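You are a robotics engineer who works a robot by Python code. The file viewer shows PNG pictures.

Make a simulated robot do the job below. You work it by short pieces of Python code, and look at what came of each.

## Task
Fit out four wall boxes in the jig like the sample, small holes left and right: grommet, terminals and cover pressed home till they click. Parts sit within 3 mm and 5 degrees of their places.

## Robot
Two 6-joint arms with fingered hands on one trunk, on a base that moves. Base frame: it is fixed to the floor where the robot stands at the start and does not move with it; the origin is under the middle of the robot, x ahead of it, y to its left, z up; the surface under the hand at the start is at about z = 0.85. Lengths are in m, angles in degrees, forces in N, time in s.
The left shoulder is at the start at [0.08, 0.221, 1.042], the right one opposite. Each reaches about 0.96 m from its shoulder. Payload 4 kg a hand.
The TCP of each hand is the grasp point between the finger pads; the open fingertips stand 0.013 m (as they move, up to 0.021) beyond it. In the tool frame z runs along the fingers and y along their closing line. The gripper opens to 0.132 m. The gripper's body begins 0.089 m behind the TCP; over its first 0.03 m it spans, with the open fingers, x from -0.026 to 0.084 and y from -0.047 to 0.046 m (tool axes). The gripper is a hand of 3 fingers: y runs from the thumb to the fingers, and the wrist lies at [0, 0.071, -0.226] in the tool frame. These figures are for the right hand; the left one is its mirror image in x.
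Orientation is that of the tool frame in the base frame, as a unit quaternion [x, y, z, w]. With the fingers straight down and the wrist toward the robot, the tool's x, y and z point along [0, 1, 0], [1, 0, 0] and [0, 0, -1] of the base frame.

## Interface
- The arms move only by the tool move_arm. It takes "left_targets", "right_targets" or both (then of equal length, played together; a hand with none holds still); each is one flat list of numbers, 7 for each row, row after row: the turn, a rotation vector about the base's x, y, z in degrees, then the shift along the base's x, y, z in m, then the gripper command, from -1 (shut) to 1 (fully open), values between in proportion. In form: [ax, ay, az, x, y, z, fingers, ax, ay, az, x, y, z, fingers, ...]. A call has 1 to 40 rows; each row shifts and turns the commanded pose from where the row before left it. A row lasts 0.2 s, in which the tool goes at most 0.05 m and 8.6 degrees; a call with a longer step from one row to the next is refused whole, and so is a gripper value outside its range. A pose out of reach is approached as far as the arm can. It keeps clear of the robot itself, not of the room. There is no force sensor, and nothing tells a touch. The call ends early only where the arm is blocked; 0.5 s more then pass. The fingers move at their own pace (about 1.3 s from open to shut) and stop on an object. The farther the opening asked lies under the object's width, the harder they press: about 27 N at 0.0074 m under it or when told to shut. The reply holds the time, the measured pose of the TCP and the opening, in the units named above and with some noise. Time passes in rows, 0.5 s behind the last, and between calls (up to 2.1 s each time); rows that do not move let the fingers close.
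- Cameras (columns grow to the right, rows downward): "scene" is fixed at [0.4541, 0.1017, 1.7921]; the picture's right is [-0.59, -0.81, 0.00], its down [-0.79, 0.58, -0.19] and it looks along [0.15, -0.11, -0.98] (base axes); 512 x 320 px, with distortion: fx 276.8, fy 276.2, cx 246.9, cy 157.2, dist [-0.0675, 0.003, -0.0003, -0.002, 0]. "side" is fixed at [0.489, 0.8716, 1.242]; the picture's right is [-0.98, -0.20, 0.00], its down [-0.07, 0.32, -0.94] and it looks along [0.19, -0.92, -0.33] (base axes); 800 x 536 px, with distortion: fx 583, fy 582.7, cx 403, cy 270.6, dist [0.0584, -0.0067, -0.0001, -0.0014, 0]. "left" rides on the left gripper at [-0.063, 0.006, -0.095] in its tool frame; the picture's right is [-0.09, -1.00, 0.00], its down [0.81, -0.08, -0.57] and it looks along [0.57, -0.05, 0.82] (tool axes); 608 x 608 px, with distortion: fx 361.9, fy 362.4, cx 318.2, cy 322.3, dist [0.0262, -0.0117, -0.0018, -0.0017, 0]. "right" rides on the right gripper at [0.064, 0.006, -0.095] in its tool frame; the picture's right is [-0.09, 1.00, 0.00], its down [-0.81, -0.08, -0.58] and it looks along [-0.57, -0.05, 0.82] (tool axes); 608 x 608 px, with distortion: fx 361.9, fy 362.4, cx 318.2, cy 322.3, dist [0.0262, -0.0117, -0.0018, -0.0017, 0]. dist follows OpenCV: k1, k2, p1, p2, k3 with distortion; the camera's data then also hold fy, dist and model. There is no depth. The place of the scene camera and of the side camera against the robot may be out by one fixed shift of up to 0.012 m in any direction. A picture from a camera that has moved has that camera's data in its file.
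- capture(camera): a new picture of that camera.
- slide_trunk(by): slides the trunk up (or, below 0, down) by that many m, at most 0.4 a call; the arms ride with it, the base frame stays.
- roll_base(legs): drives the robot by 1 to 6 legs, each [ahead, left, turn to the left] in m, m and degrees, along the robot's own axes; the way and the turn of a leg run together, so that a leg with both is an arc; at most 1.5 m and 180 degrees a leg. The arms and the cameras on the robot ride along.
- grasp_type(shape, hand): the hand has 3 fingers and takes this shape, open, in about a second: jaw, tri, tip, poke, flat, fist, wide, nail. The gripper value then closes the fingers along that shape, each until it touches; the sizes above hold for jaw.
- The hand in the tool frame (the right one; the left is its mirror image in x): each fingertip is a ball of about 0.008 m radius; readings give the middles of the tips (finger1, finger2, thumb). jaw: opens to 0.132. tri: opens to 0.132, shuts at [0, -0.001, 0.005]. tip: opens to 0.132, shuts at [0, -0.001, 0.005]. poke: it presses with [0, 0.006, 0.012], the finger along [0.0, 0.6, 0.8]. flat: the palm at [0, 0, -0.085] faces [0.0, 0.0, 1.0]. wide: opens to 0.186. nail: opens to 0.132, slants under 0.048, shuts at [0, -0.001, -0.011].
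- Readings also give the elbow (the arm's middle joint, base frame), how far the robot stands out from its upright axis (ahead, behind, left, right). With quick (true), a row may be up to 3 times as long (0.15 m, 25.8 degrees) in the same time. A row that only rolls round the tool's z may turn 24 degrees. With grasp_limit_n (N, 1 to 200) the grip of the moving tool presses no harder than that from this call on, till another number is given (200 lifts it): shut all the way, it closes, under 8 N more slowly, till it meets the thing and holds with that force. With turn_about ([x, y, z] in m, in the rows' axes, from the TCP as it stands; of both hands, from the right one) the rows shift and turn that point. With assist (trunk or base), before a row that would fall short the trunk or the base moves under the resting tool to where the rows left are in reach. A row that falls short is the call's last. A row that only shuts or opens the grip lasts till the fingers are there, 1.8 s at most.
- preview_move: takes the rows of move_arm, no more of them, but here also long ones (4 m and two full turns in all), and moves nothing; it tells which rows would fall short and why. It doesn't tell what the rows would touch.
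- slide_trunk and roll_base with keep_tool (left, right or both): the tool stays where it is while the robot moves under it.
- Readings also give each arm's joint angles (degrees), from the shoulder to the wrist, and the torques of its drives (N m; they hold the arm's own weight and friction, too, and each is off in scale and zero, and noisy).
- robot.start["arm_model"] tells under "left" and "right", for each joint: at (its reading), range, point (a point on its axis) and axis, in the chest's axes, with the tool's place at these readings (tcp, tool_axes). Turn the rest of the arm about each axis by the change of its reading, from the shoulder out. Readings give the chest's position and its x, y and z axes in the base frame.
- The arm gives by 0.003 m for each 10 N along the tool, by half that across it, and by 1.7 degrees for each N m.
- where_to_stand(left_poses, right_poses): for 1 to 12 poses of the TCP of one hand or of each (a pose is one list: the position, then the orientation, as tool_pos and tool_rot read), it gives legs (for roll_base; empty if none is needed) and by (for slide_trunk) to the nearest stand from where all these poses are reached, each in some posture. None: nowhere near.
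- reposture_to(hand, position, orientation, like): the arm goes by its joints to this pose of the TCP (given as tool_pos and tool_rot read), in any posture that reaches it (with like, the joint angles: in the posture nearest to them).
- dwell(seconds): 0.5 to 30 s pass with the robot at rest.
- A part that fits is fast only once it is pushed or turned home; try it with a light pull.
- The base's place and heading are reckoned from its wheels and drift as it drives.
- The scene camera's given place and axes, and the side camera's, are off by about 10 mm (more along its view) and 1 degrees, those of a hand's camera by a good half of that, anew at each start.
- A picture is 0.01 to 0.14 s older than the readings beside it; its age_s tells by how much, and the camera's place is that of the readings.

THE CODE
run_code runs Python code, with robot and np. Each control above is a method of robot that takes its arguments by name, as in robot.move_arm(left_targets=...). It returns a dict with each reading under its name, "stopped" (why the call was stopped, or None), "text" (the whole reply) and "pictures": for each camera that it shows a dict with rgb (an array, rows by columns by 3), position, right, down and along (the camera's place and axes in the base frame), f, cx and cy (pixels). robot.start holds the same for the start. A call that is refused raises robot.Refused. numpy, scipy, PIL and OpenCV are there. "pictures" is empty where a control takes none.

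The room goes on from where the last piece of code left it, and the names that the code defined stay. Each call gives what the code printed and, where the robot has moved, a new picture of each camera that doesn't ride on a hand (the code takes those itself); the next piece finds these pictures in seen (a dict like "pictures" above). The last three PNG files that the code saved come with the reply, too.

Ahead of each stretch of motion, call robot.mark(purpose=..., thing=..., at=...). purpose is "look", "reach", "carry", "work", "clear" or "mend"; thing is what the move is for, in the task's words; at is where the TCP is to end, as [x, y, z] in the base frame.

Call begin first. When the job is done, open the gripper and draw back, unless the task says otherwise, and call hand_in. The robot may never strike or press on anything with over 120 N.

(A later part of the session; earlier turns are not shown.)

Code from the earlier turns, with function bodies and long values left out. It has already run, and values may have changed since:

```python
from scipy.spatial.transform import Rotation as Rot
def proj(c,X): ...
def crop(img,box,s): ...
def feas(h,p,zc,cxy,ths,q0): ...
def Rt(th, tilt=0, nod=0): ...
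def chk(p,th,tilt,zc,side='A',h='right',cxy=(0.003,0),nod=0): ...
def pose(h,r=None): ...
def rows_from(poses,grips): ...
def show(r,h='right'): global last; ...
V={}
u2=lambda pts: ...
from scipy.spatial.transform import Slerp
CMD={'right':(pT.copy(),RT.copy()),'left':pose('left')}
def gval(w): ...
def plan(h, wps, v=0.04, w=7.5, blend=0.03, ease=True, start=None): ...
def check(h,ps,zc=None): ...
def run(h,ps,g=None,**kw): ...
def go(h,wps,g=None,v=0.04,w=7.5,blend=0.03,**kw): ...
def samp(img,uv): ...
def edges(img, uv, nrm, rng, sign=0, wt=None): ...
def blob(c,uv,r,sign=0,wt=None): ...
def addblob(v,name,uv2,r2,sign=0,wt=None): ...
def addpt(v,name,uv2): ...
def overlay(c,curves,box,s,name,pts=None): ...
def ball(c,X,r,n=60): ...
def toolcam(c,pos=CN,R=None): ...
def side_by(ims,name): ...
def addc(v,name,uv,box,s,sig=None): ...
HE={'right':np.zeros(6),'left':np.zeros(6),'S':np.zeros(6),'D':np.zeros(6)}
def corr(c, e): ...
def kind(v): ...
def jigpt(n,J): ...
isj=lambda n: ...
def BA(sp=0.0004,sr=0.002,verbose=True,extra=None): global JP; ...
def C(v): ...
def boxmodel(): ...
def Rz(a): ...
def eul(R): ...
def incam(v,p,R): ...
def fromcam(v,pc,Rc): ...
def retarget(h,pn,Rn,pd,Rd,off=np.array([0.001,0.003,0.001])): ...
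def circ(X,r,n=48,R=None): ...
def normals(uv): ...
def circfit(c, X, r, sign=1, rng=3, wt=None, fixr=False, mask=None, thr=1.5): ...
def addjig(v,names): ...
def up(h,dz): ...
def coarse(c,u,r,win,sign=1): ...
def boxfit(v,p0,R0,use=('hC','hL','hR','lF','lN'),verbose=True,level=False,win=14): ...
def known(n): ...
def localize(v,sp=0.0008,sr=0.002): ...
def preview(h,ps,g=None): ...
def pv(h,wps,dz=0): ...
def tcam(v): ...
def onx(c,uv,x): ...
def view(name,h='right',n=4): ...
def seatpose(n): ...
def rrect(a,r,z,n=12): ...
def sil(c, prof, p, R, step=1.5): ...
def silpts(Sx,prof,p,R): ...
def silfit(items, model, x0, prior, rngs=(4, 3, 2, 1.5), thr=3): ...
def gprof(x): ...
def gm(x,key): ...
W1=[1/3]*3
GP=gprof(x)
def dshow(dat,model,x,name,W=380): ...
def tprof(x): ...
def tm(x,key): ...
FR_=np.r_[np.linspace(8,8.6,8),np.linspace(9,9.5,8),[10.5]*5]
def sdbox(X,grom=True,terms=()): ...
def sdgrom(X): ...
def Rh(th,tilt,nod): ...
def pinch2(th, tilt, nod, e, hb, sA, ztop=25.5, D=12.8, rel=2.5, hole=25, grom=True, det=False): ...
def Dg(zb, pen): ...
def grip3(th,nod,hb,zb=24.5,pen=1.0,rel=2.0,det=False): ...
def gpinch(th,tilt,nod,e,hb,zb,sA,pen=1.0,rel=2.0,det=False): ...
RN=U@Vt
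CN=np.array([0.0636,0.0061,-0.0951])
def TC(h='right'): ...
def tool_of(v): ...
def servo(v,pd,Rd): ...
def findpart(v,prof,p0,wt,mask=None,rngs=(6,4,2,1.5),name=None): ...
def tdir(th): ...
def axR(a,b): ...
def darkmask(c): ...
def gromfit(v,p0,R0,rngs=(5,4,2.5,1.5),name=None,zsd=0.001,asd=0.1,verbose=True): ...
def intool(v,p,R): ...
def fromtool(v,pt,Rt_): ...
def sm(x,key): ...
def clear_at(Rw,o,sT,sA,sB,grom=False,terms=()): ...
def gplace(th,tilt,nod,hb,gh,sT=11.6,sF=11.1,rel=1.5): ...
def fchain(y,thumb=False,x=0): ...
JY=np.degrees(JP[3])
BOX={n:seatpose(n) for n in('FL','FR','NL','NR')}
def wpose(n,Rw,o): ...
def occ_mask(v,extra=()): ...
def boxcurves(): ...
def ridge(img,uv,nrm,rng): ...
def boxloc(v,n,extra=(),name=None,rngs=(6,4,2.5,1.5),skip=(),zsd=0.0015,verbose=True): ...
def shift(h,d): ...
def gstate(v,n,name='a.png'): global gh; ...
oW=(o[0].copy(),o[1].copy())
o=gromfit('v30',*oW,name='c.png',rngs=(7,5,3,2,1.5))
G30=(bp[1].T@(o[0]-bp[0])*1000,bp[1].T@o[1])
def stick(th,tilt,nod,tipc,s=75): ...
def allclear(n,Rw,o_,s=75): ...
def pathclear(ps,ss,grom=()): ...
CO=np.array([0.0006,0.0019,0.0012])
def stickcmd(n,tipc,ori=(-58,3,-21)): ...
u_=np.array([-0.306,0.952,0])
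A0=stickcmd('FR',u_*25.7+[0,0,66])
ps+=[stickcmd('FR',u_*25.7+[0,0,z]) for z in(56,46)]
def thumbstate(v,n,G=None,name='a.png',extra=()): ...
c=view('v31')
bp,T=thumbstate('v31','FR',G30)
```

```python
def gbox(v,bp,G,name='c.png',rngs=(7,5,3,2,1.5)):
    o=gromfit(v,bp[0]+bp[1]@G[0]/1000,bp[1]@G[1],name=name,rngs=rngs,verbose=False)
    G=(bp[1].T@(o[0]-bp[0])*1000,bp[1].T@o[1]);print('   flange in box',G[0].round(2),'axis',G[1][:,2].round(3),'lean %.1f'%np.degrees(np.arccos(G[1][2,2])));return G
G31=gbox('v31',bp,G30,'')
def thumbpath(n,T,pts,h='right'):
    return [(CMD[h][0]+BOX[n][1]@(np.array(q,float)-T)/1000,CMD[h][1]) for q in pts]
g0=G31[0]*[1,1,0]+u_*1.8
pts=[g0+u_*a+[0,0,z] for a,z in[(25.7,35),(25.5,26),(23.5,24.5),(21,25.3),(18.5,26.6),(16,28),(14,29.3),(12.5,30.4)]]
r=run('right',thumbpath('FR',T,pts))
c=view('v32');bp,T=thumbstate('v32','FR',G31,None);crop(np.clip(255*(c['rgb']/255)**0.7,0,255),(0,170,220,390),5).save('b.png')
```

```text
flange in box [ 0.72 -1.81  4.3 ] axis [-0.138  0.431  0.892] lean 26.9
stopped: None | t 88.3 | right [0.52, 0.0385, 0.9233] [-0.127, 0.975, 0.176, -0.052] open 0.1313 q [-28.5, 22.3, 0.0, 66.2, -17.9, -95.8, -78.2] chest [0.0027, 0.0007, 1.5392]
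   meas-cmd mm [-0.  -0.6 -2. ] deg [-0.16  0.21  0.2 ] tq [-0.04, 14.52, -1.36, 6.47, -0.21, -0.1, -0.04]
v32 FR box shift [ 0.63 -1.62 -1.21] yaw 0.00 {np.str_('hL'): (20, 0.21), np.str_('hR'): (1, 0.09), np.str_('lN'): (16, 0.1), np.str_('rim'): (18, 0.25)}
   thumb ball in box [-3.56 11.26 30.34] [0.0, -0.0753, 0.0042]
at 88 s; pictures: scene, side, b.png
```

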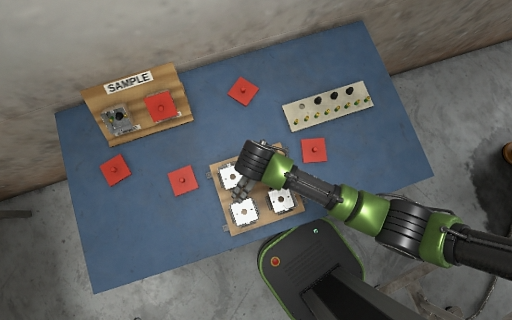

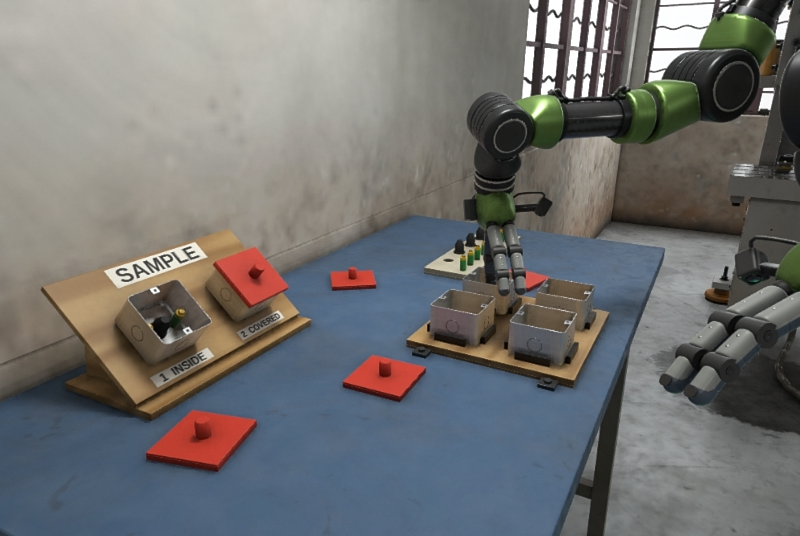

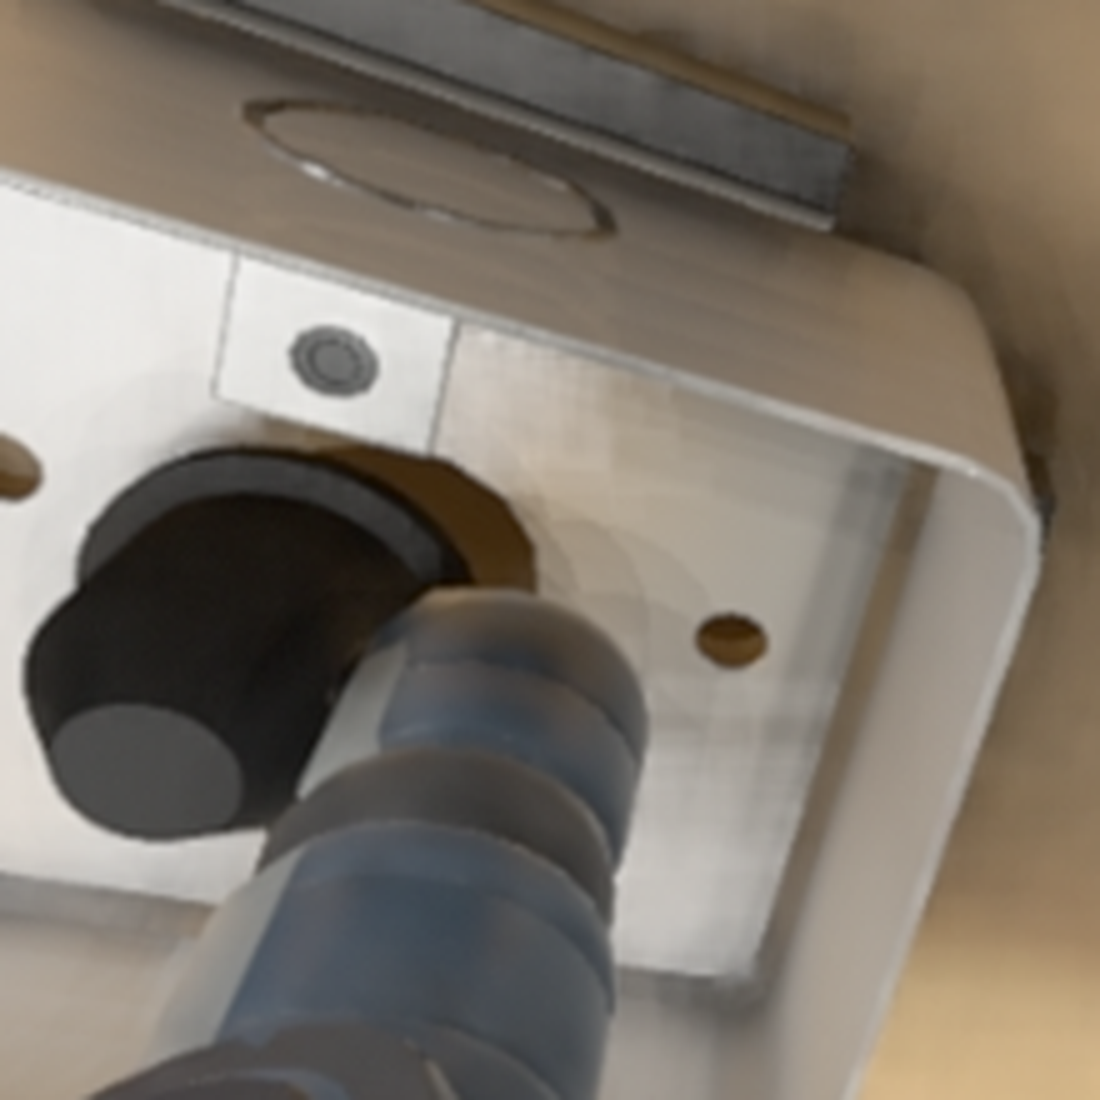

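```python
G=(np.array([1.5,-5.5,6.]),np.eye(3))
bp,T=thumbstate('v32','FR',G,'a.png')
G=gbox('v32',bp,G,'c.png',rngs=(10,7,5,3,2,1.5));bp,T=thumbstate('v32','FR',G,'a.png');G=gbox('v32',bp,G,'c.png')
```

```text
v32 FR box shift [ 0.63 -1.64 -1.19] yaw -0.02 {np.str_('hC'): (9, 0.2), np.str_('hL'): (20, 0.21), np.str_('hR'): (1, 0.02), np.str_('lN'): (16, 0.09), np.str_('rim'): (18, 0.27)}
   thumb ball in box [-3.56 11.27 30.32] [0.0, -0.0753, 0.0042]
   flange in box [ 1.62 -4.96  8.02] axis [ 0.026 -0.074  0.997] lean 4.5
v32 FR box shift [ 0.63 -1.64 -1.19] yaw -0.02 {np.str_('hC'): (9, 0.2), np.str_('hL'): (20, 0.21), np.str_('hR'): (1, 0.02), np.str_('lN'): (16, 0.09), np.str_('rim'): (18, 0.27)}
   thumb ball in box [-3.56 11.27 30.32] [0.0, -0.0753, 0.0042]
   flange in box [ 1.61 -4.95  8.04] axis [ 0.025 -0.075  0.997] lean 4.5
at 88 s; pictures: a.png, c.png
```

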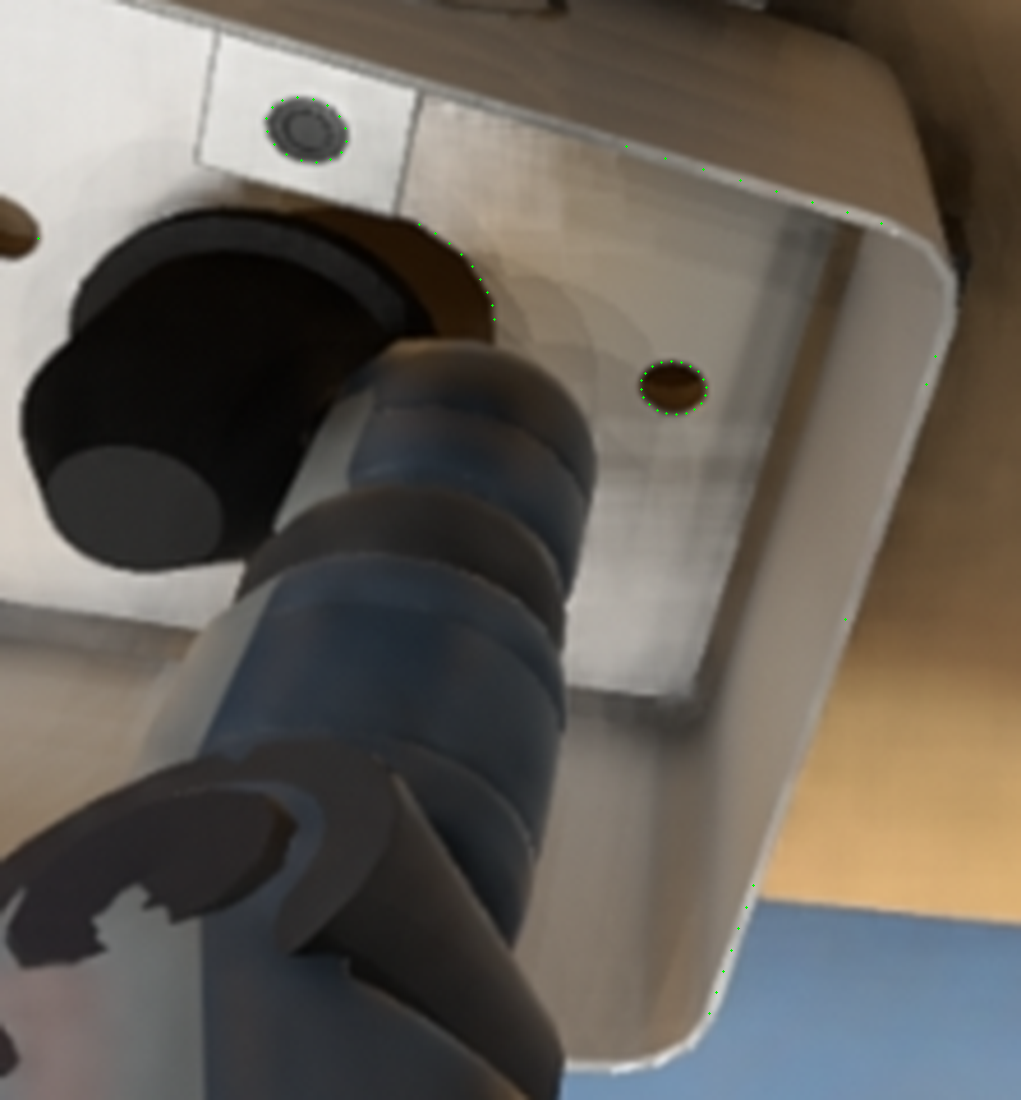

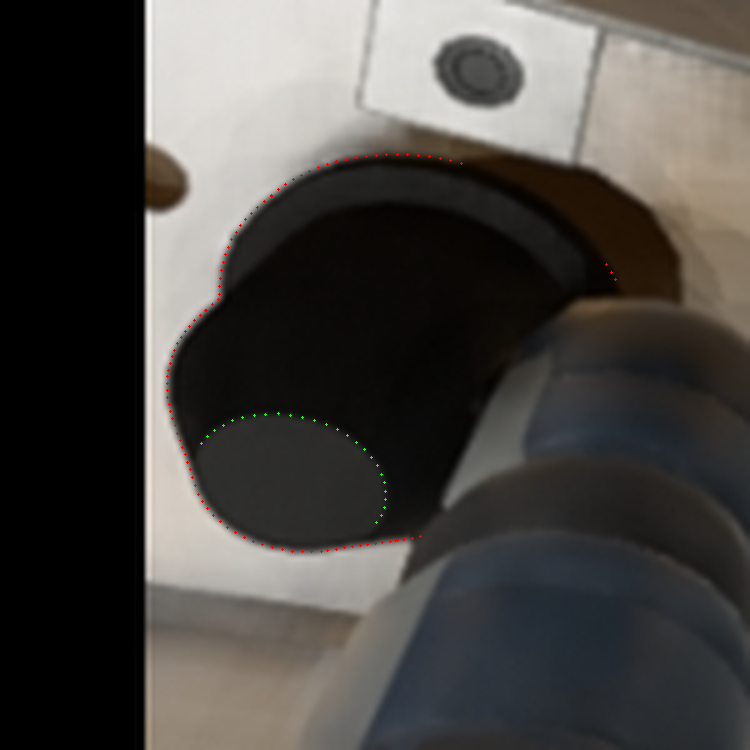

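```python
gq=np.array([1.5,-4.4,0]);ud=-gq/np.linalg.norm(gq)
pts=[T+u_*a+[0,0,z] for a,z in[(0.8,-0.4),(1.7,-0.8),(2.6,-1.0),(4,0),(6,8),(3,17)]]+[gq+ud*8+[0,0,50],gq-ud*8+[0,0,51],gq-ud*19+[0,0,49],gq-ud*22+[0,0,40]]
robot.mark(purpose='mend',thing='first grommet, nudge into its hole',at=thumbpath('FR',T,[gq-ud*22+[0,0,10]])[0][0].tolist())
ps=thumbpath('FR',T,pts);print(pathclear(ps+thumbpath('FR',T,[gq-ud*22+[0,0,z] for z in(25,10)]),[75]*12))
r=run('right',ps)
G=(np.array([1.5,-4.4,7.]),np.eye(3))
c=view('v33');bp,T=thumbstate('v33','FR',G,'a.png');G=gbox('v33',bp,G,'c.png');crop(c['rgb'],(0,100,400,500),2.5).save('b.png')
```

```text
[16.2, 15.3, 14.5, 13.1, 11.2, 14.1, 19.0, 16.0, 6.4, 2.7, 1.4, 1.3]
stopped: None | t 90.9 | right [0.5215, 0.0001, 0.933] [-0.128, 0.974, 0.176, -0.054] open 0.1313 q [-24.6, 19.2, 0.0, 72.5, -18.4, -97.5, -83.1] chest [0.0026, 0.0007, 1.5392]
   meas-cmd mm [ 0.4 -0.5 -2. ] deg [-0.16  0.42  0.36] tq [0.62, 13.64, -1.36, 6.56, -0.3, 0.02, 0.01]
v33 FR box shift [ 0.78 -1.29 -0.39] yaw -0.50 {np.str_('hL'): (6, 0.26), np.str_('hR'): (20, 0.1), np.str_('lF'): (16, 0.06), np.str_('lN'): (16, 0.14), np.str_('rim'): (63, 0.25)}
   thumb ball in box [  8.81 -23.85  39.44] [0.0, -0.0753, 0.0042]
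   flange in box [-0.68  2.02  6.94] axis [ 0.146 -0.237  0.96 ] lean 16.2
at 91 s; pictures: scene, side, a.png, c.png, b.png
```

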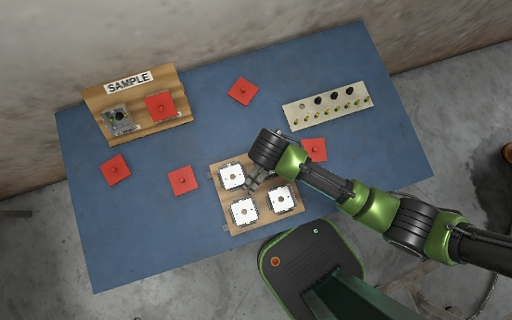

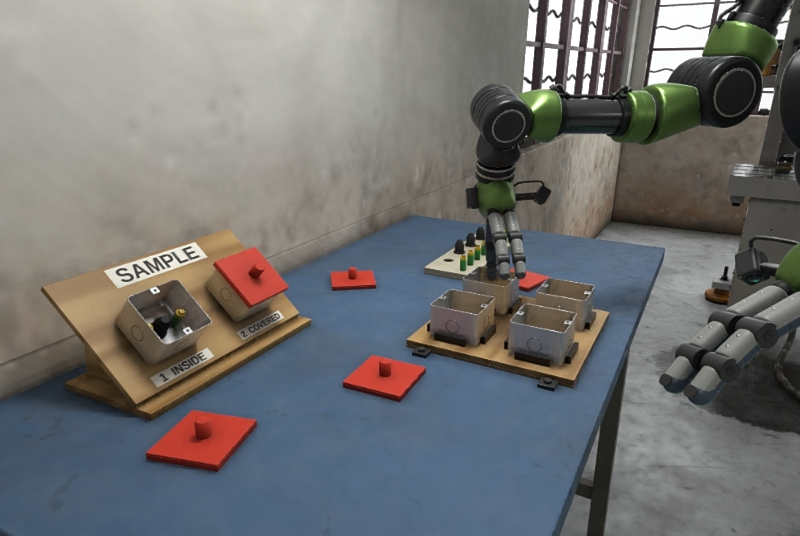

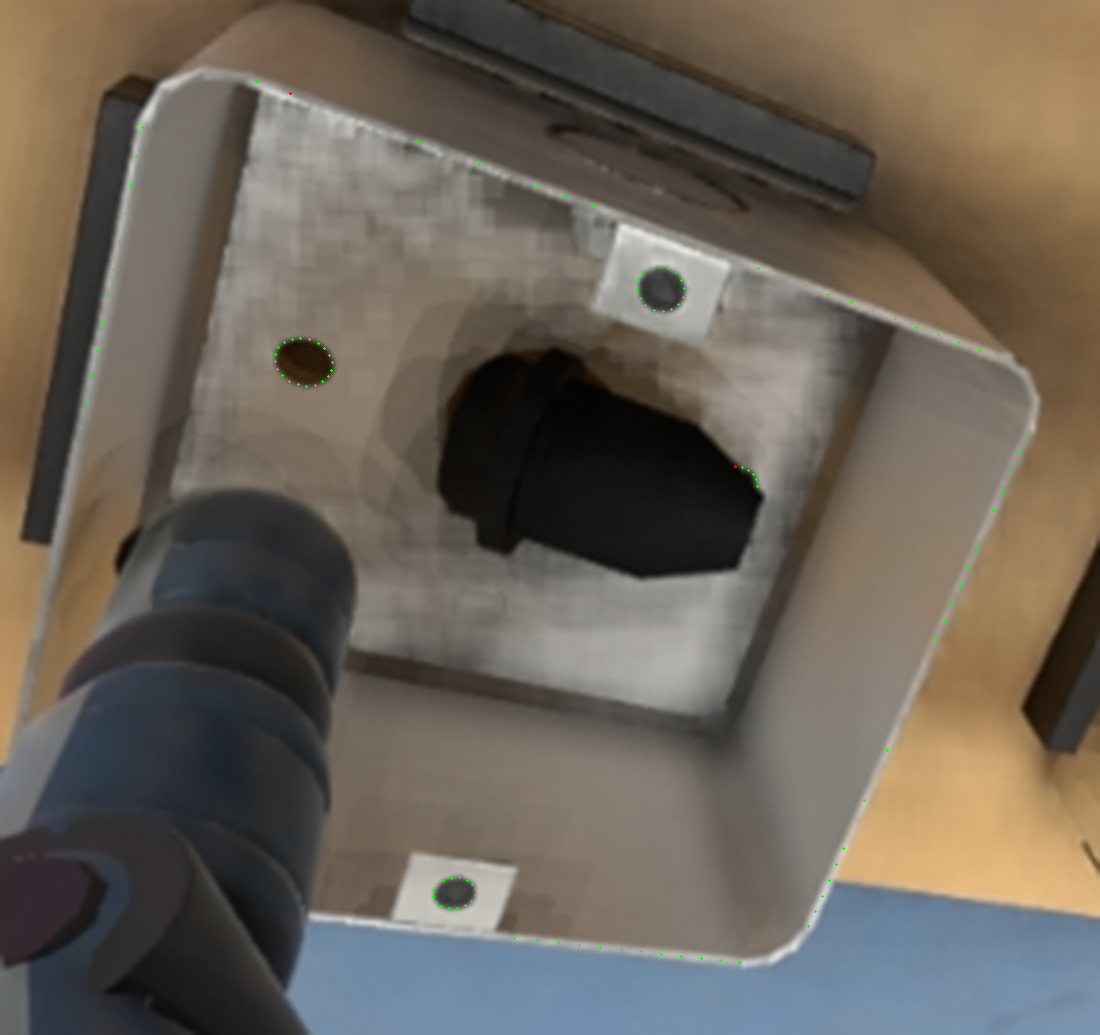

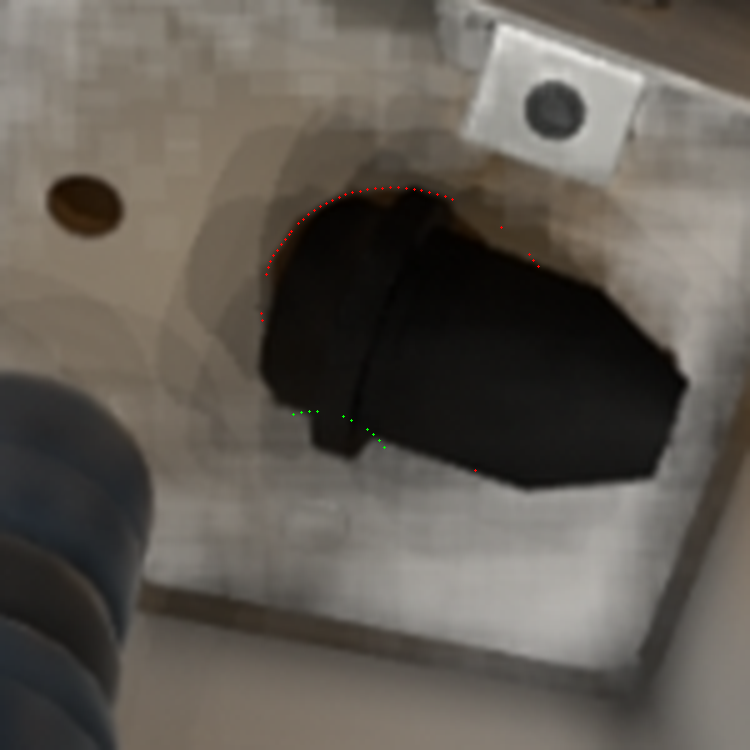

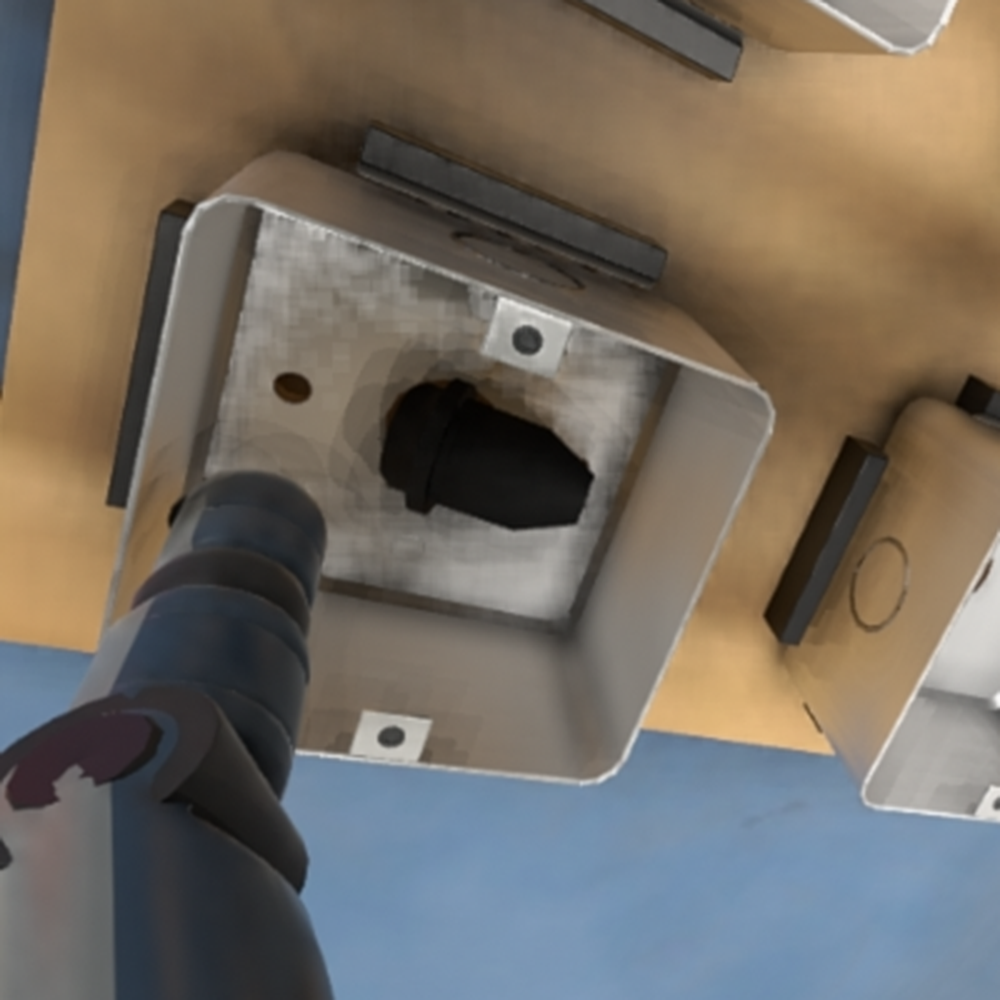

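```python
def axisR(az,el):
    a=np.array([np.cos(el)*np.cos(az),np.cos(el)*np.sin(az),np.sin(el)]);x=np.array([-np.sin(az),np.cos(az),0]);return np.array([x,np.cross(a,x),a]).T
c=C('v33')
def lm(x,key): return [(x[5]-x[7],-x[6]),(x[5],-x[6]+x[8]),(x[5],0)]+GP,bp[0]+bp[1]@x[:3],bp[1]@axisR(x[3],x[4])
def dm2(c):
    def m(Sx):
        q=samp(c['rgb'],Sx[:,3:5]-4*Sx[:,5:7]);return (q.mean(1)<60)
    return m
x0=[0,-0.001,0.008,np.radians(88),np.radians(15),.0096,.007,.001,.0015]
x,sd,res,n,dat=silfit([(c,0,W1,None)],lm,x0,[.005,.005,.005,.3,.3,.001,.002,.001,.001],(10,8,6,4,3,2,1.5),thr=4)
print((x[:3]*1000).round(2),np.degrees(x[3:5]).round(1),(x[5:]*1000).round(2),'sd',(sd[:3]*1000).round(2),np.degrees(sd[3:5]).round(1),res,n)
cg=dict(c);cg['rgb']=255*(c['rgb']/255)**0.5
uv=proj(c,silpts(dat[0][2],*lm(x,0)));overlay(cg,[uv,(proj(c,circ(bp[0],.01)),'lime')],np.array([135,235,250,325]),11,'a.png')
xl=x.copy()
```

```text
[ 0.49 -1.75  6.32] [91.6 18.8] [9.97 5.94 1.39 1.57] sd [0.14 0.09 0.39] [0.3 0.6] 0.10207537531351998 164
at 91 s; pictures: a.png
```

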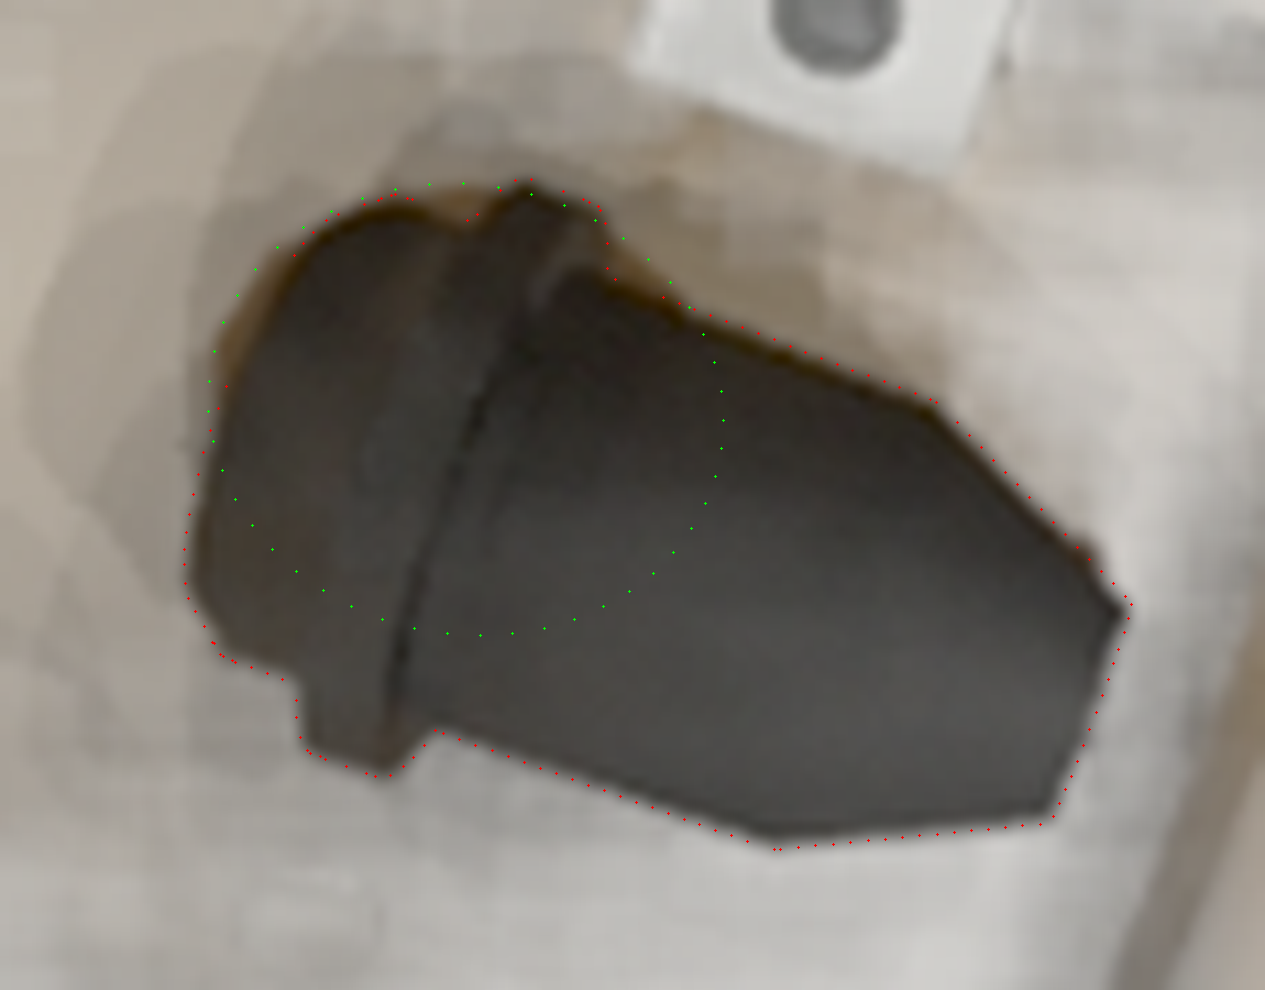

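```python
GPF=np.array([(0,-6),(8.4,-6),(9.7,-4.5),(9.7,0),(12.35,0),(12.35,2.5),(9.8,2.5),(9.8,17.7),(4.9,27.7),(0,27.7)])
def sdpoly(Q,pl):
    d=np.full(len(Q),1e9);ins=np.zeros(len(Q),bool);plc=np.r_[pl,pl[:1]*[0,1]-[1,0]]
    for a,b in zip(pl[:-1],pl[1:]):
        t=np.clip((Q-a)@(b-a)/((b-a)@(b-a)),0,1);d=np.minimum(d,np.linalg.norm(Q-a-t[:,None]*(b-a),axis=1))
        if a[1]!=b[1]: ins^=((a[1]>Q[:,1])!=(b[1]>Q[:,1]))&(Q[:,0]<a[0]+(Q[:,1]-a[1])/(b[1]-a[1])*(b[0]-a[0]))
    return np.where(ins,-d,d)
def gsd(X,y,z,lam):
    ax=np.array([0,np.sin(lam),np.cos(lam)]);Y=X-[0,y,z];h=Y@ax
    return sdpoly(np.c_[np.linalg.norm(Y-h[:,None]*ax,axis=1),h],GPF)
an=np.radians(np.arange(-90,91,4));RIM=np.concatenate([np.c_[r_*np.cos(an),r_*np.sin(an),0*an+z_] for r_,z_ in[(10,0),(10,-1.2),(10.7,0),(11.5,0),(12.5,0),(14,0),(16,0)]])
def zmin(y,lam):
    for z in np.arange(14,-0.2,-0.1):
        d=gsd(RIM,y,z,lam)
        if d.min()<0: return z+0.1,RIM[d.argmin()]
    return 0,np.zeros(3)
print('     '+' '.join('%10.1f'%y for y in np.arange(-5,3.1,1)))
for L in(71,60,50,40,33,27,22,18,14,10,6,3):
    print('%4d '%L+' '.join('%4.1f(%4.0f)'%(lambda o:(o[0],o[1][1]))(zmin(y,np.radians(L))) for y in np.arange(-5,3.1,1)))
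```

```text
-5.0       -4.0       -3.0       -2.0       -1.0        0.0        1.0        2.0        3.0
  71  8.2(  -8)  7.3(  -8)  6.8(  -0)  6.9(   0)  7.0(   4)  7.6(   5)  8.3(   6)  9.3(   8) 10.3(   9)
  60  7.5(  -7)  6.8(  -7)  6.2(   1)  6.5(   2)  6.8(   6)  7.7(   7)  8.7(   9)  9.7(  10) 10.3(  10)
  50  7.1(  -7)  6.4(  -6)  5.7(  -6)  6.1(   3)  6.5(   7)  7.7(  10)  8.6(  10)  9.5(  10)  9.2(  11)
  40  6.7(  -6)  6.1(  -6)  5.6(  -6)  5.4(   4)  6.2(   7)  7.3(  10)  7.7(  11)  7.9(  12)  7.9(  12)
  33  6.5(  -6)  6.0(  -6)  5.5(  -6)  5.0(   6)  6.0(   8)  6.5(  10)  6.6(  12)  6.6(  12)  7.1(  10)
  27  6.2(  -6)  6.0(  -6)  5.5(  -6)  5.0(  -6)  5.7(  10)  5.5(  11)  5.4(  12)  5.7(  10)  7.7(  10)
  22  6.2(  -6)  5.9(  -6)  5.5(  -6)  5.0(  -6)  4.5(  10)  4.6(  12)  4.6(  12)  6.1(  10)  8.0(  10)
  18  6.2(  -6)  5.8(  -6)  5.5(  -6)  5.1(  -6)  4.4(  -7)  3.8(  12)  3.8(  12)  6.8(  10)  7.8(  10)
  14  6.1(  -6)  5.8(  -6)  5.6(  -6)  5.2(  -6)  4.6(  -8)  3.8(  -4)  4.0(  10)  7.0(  10)  7.7(  10)
  10  6.0(  -6)  5.9(  -6)  5.6(  -6)  5.3(  -7)  4.8(  -8)  3.8(  -5)  4.9(  10)  6.8(  10)  7.4(  10)
   6  6.0(  -6)  5.9(  -6)  5.8(  -6)  5.5(  -7)  5.1( -10)  3.8(  -8)  5.7(  10)  6.6(  10)  6.9(  11)
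   3  6.0(  -6)  6.0(  -6)  5.9(  -6)  5.8(  -8)  5.2( -10)  0.7(  12)  5.5(  10)  6.5(  10)  6.5(  11)
at 91 s; pictures: none, as the robot has not moved
```

```python
GPS=[(0.0085,-0.006),(0.00985,-0.0045),(0.00985,0)]+GP
def glying(v,bp,x0,name='c.png',rngs=(8,6,4,3,2,1.5)):
    c=C(v);M=occ_mask(v)
    def m(x,key): return GPS,bp[0]+bp[1]@x[:3],bp[1]@axisR(x[3],x[4])
    def mk(Sx):
        iu=np.clip(Sx[:,3:5].round().astype(int),0,607);return M[iu[:,1],iu[:,0]]==0
    x,sd,res,n,dat=silfit([(c,0,W1,mk)],m,x0,[.002,.003,.003,.2,.4],rngs,thr=4)
    print('   flange',(x[:3]*1000).round(2),'az %.0f lean %.1f'%(np.degrees(x[3]),90-np.degrees(x[4])),'res %.2f n %d'%(res,n))
    cg=dict(c);cg['rgb']=255*(np.clip(c['rgb'],0,255)/255)**0.55;m_=proj(c,bp[0]+[0,0,.012])[0].astype(int)
    overlay(cg,[proj(c,silpts(dat[0][2],*m(x,0))),(proj(c,circ(bp[0],.01)),'lime')],np.r_[m_-80,m_+80],6,name)
    return x
robot.mark(purpose='mend',thing='first grommet, roll upright by its flange',at=thumbpath('FR',T,[(0.5,-15,17)])[0][0].tolist())
pts=[(4,-14,34),(0.5,-7.4,30),(0.5,-7.2,27),(0.5,-7.2,25.6),(0.5,-8.3,25.0),(0.5,-9.4,24.4),(0.5,-10.4,23.9),(0.5,-11.4,23.2)]
r=run('right',thumbpath('FR',T,pts))
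G=(np.array([0.5,-2,5.3]),axisR(np.radians(90),np.radians(40)))
c=view('v34');bp,T=thumbstate('v34','FR',G,None)
xl=glying('v34',bp,[.0005,-.002,.0055,np.radians(91),np.radians(35)])
```

```text
stopped: None | t 92.9 | right [0.517, 0.0147, 0.9177] [-0.127, 0.975, 0.175, -0.052] open 0.1313 q [-26.4, 20.1, 0.0, 68.6, -18.3, -95.3, -80.3] chest [0.0022, 0.0004, 1.5392]
   meas-cmd mm [ 0.2 -0.3 -1. ] deg [-0.27  0.2   0.2 ] tq [0.15, 13.29, -1.5, 5.71, -0.03, 0.3, -0.01]
v34 FR box shift [-0.31 -1.24 -1.86] yaw -0.56 {np.str_('hC'): (1, 0.72), np.str_('hL'): (13, 0.17), np.str_('hR'): (20, 0.12), np.str_('lN'): (16, 0.13), np.str_('rim'): (43, 0.01)}
   thumb ball in box [  0.47 -11.59  24.46] [0.0, -0.0753, 0.0042]
   flange [ 0.1  -3.45  6.64] az 92 lean 53.0 res 0.10 n 155
at 93 s; pictures: scene, side, c.png
```

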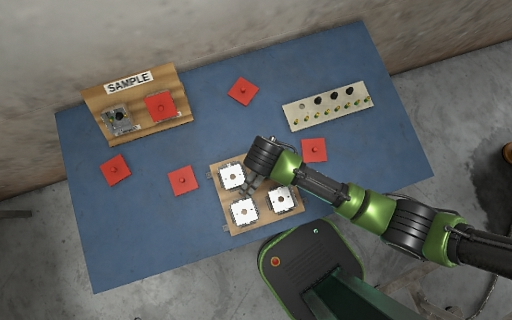

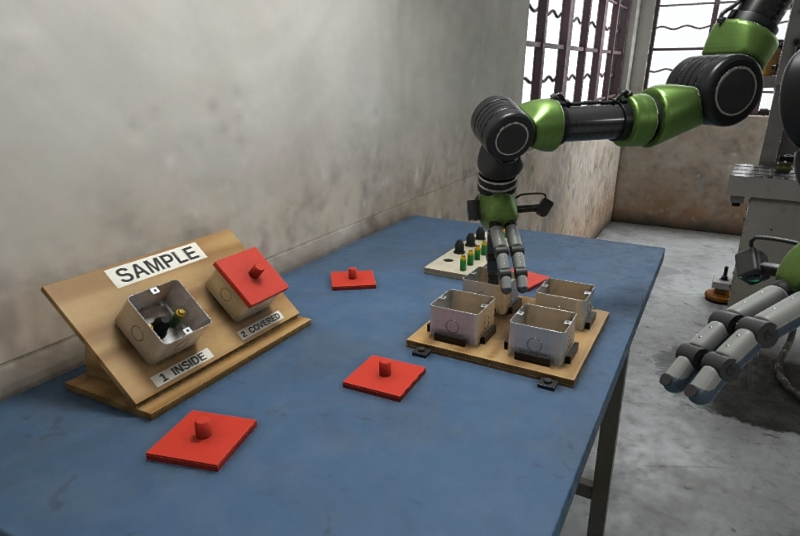

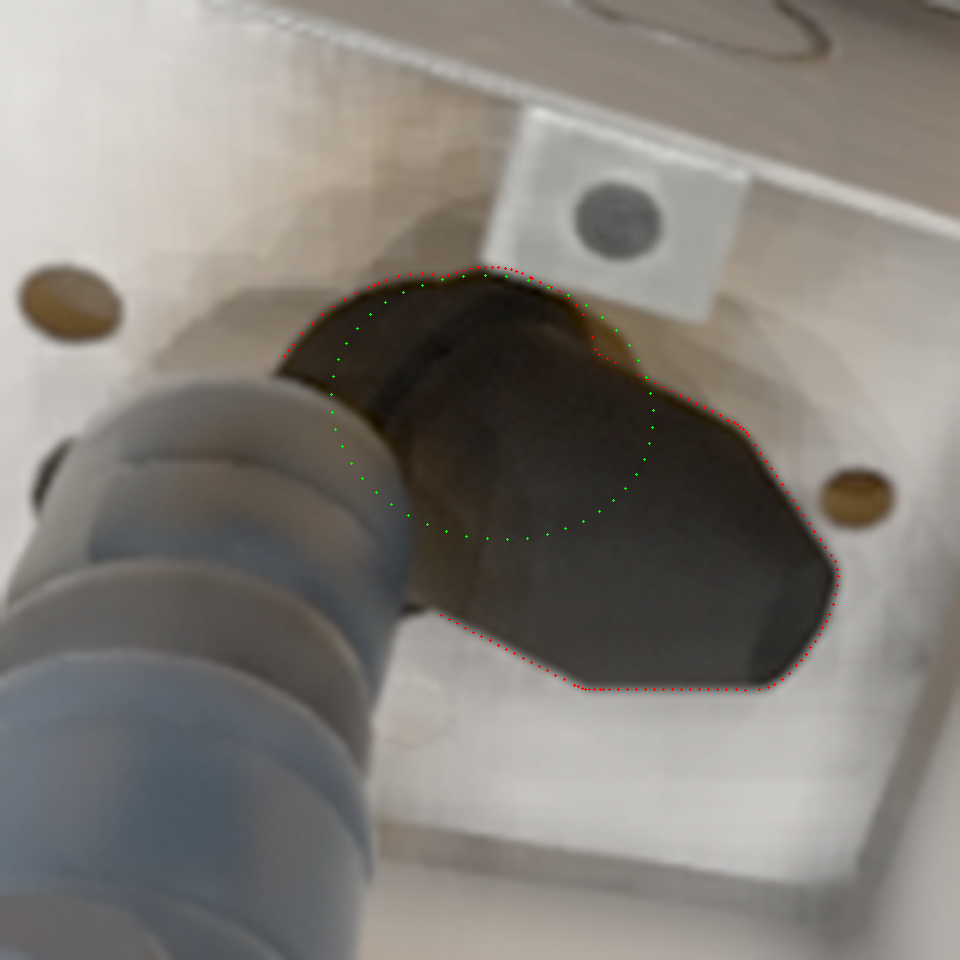

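```python
def roll(name,dl,guess):
    global bp,T,xl
    r=run('right',thumbpath('FR',T,[T+np.array(d) for d in dl]))
    G=(np.array(guess[:3]),axisR(xl[3],np.radians(90-guess[3])))
    view(name);bp,T=thumbstate(name,'FR',G,None)
    xl=glying(name,bp,[guess[0]/1000,guess[1]/1000,guess[2]/1000,xl[3],np.radians(90-guess[3])])
roll('v35',[(-0.1,-0.7,-0.9),(-0.2,-1.3,-1.8),(-0.2,-1.8,-2.7),(-0.2,-2.3,-3.7)],(0.1,-2.7,5.3,37))
```

```text
stopped: None | t 94.4 | right [0.5162, 0.0115, 0.9152] [-0.128, 0.975, 0.176, -0.051] open 0.1301 q [-26.2, 19.6, 0.0, 68.7, -18.3, -94.6, -80.2] chest [0.0026, 0.0006, 1.5392]
   meas-cmd mm [ 0.3 -1.3  0.2] deg [-0.14  0.08  0.29] tq [-0.03, 13.4, -1.45, 6.24, 0.11, 0.13, -0.02]
v35 FR box shift [ 0.77 -0.71  0.13] yaw -0.12 {np.str_('hL'): (20, 0.22), np.str_('hR'): (17, 0.05), np.str_('lN'): (13, 0.14), np.str_('rim'): (48, 0.24)}
   thumb ball in box [  0.14 -14.26  20.14] [0.0, -0.0753, 0.0042]
   flange [ 0.39 -1.64  4.31] az 91 lean 31.8 res 0.08 n 173
at 94 s; pictures: scene, side, c.png
```

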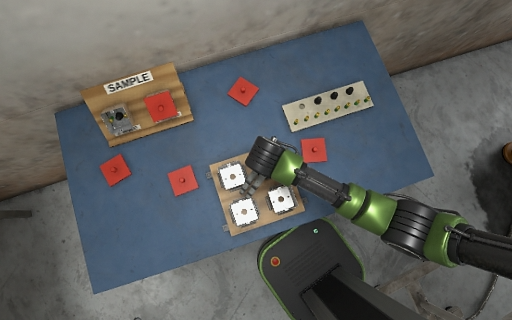

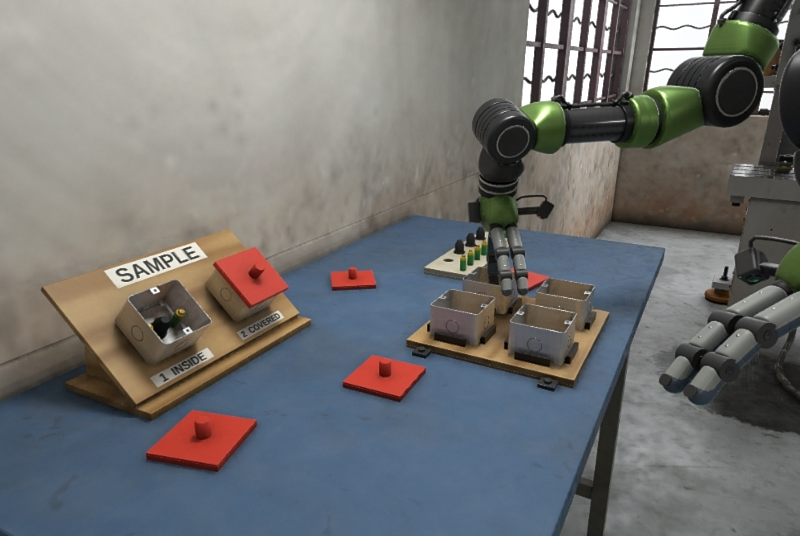

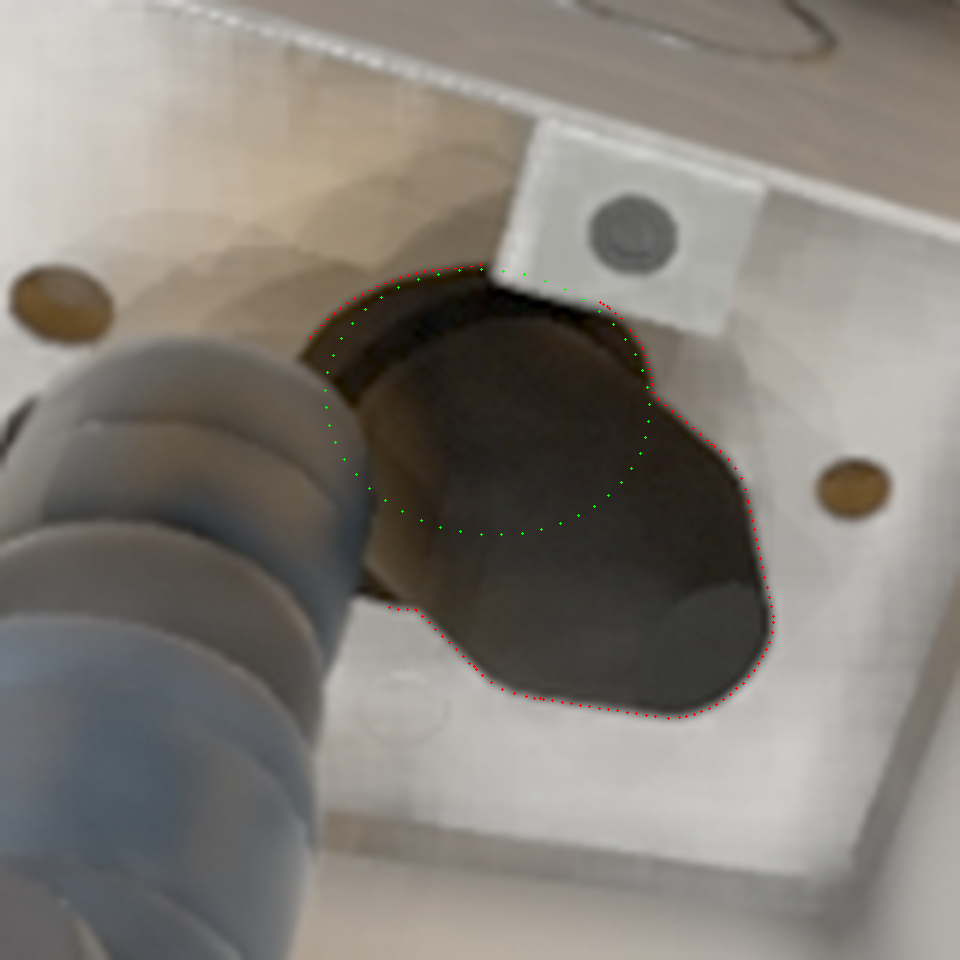

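```python
roll('v36',[(0.1,-0.3,-0.9),(0.1,-0.5,-1.8),(0.1,-0.5,-2.6),(0.1,-0.4,-3.4)],(0.3,-0.8,3.9,20))
```

```text
stopped: None | t 95.6 | right [0.5163, 0.0111, 0.9121] [-0.128, 0.975, 0.176, -0.05] open 0.1314 q [-26.1, 19.7, 0.0, 68.0, -18.3, -94.0, -80.1] chest [0.0024, 0.0004, 1.5392]
   meas-cmd mm [ 0.4 -1.3  0.5] deg [-0.12 -0.03  0.27] tq [0.08, 13.81, -0.97, 6.07, -0.01, 0.07, 0.0]
v36 FR box shift [ 1.22 -0.05 -0.83] yaw -0.23 {np.str_('hL'): (20, 0.13), np.str_('hR'): (14, 0.06), np.str_('lN'): (13, 0.1), np.str_('rim'): (50, 0.24)}
   thumb ball in box [  1.17 -15.4   17.67] [0.0004, -0.0753, 0.004]
   flange [ 0.32 -1.87  3.63] az 91 lean 19.8 res 0.05 n 188
at 96 s; pictures: scene, side, c.png
```

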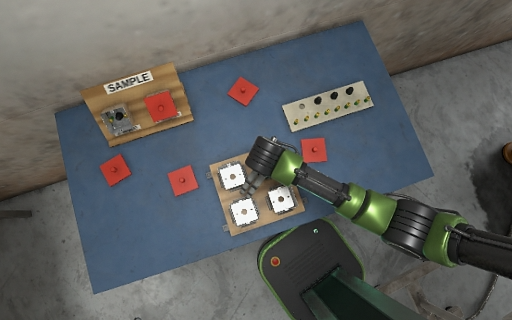

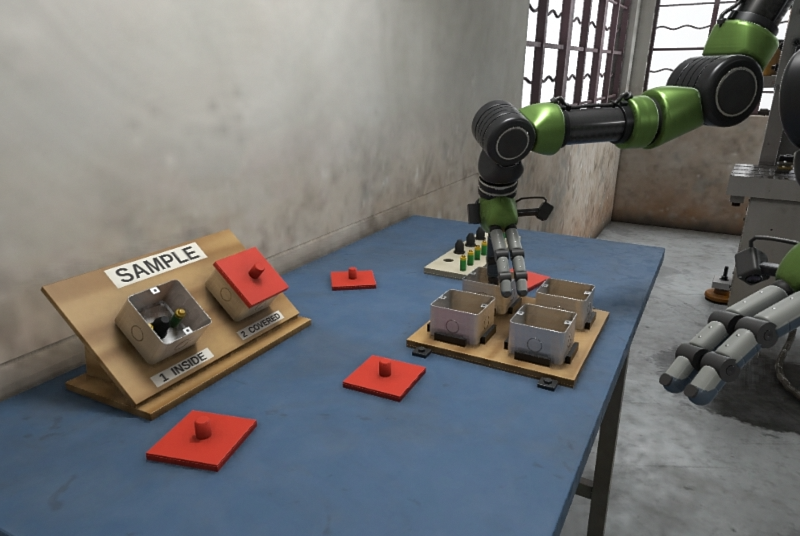

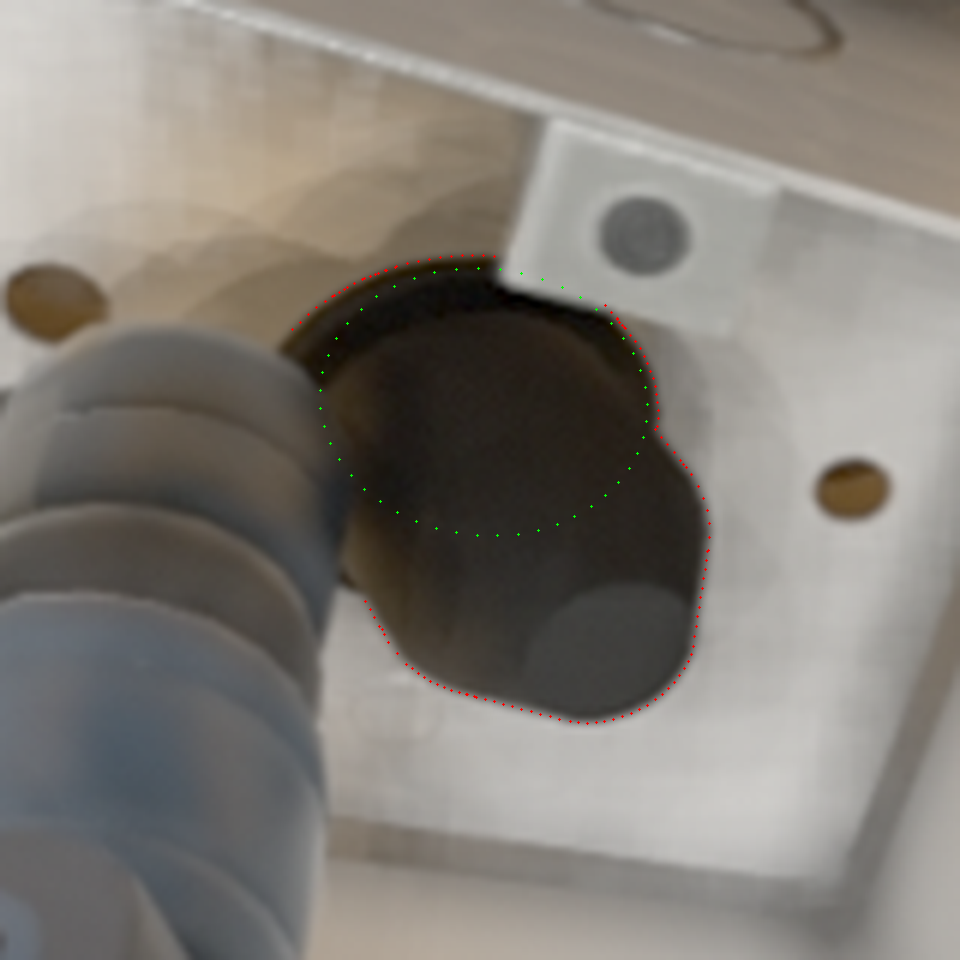

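```python
roll('v37',[(-0.2,0.1,-0.8),(-0.4,0.7,-1.4),(-0.6,1.4,-1.9),(-0.7,2.0,-2.4)],(0.3,-0.3,3.2,14))
```

```text
stopped: None | t 99.5 | right [0.517, 0.0126, 0.9068] [-0.127, 0.975, 0.176, -0.05] open 0.1306 q [-26.2, 19.8, 0.0, 67.3, -18.2, -93.5, -79.8] chest [0.0025, 0.0002, 1.5392]
   meas-cmd mm [ 1.2 -1.9 -2.4] deg [-0.13 -0.01  0.16] tq [-0.73, 14.68, -1.05, 6.32, 0.22, 0.27, 0.06]
v37 FR box shift [-0.65 -0.27 -0.5 ] yaw -0.17 {np.str_('hL'): (20, 0.25), np.str_('hR'): (12, 0.09), np.str_('lN'): (13, 0.14), np.str_('rim'): (49, 0.24)}
   thumb ball in box [ -0.1  -14.57  14.16] [0.0004, -0.0753, 0.004]
   flange [0.18 0.44 3.2 ] az 100 lean 6.7 res 0.08 n 163
at 100 s; pictures: scene, side, c.png
```

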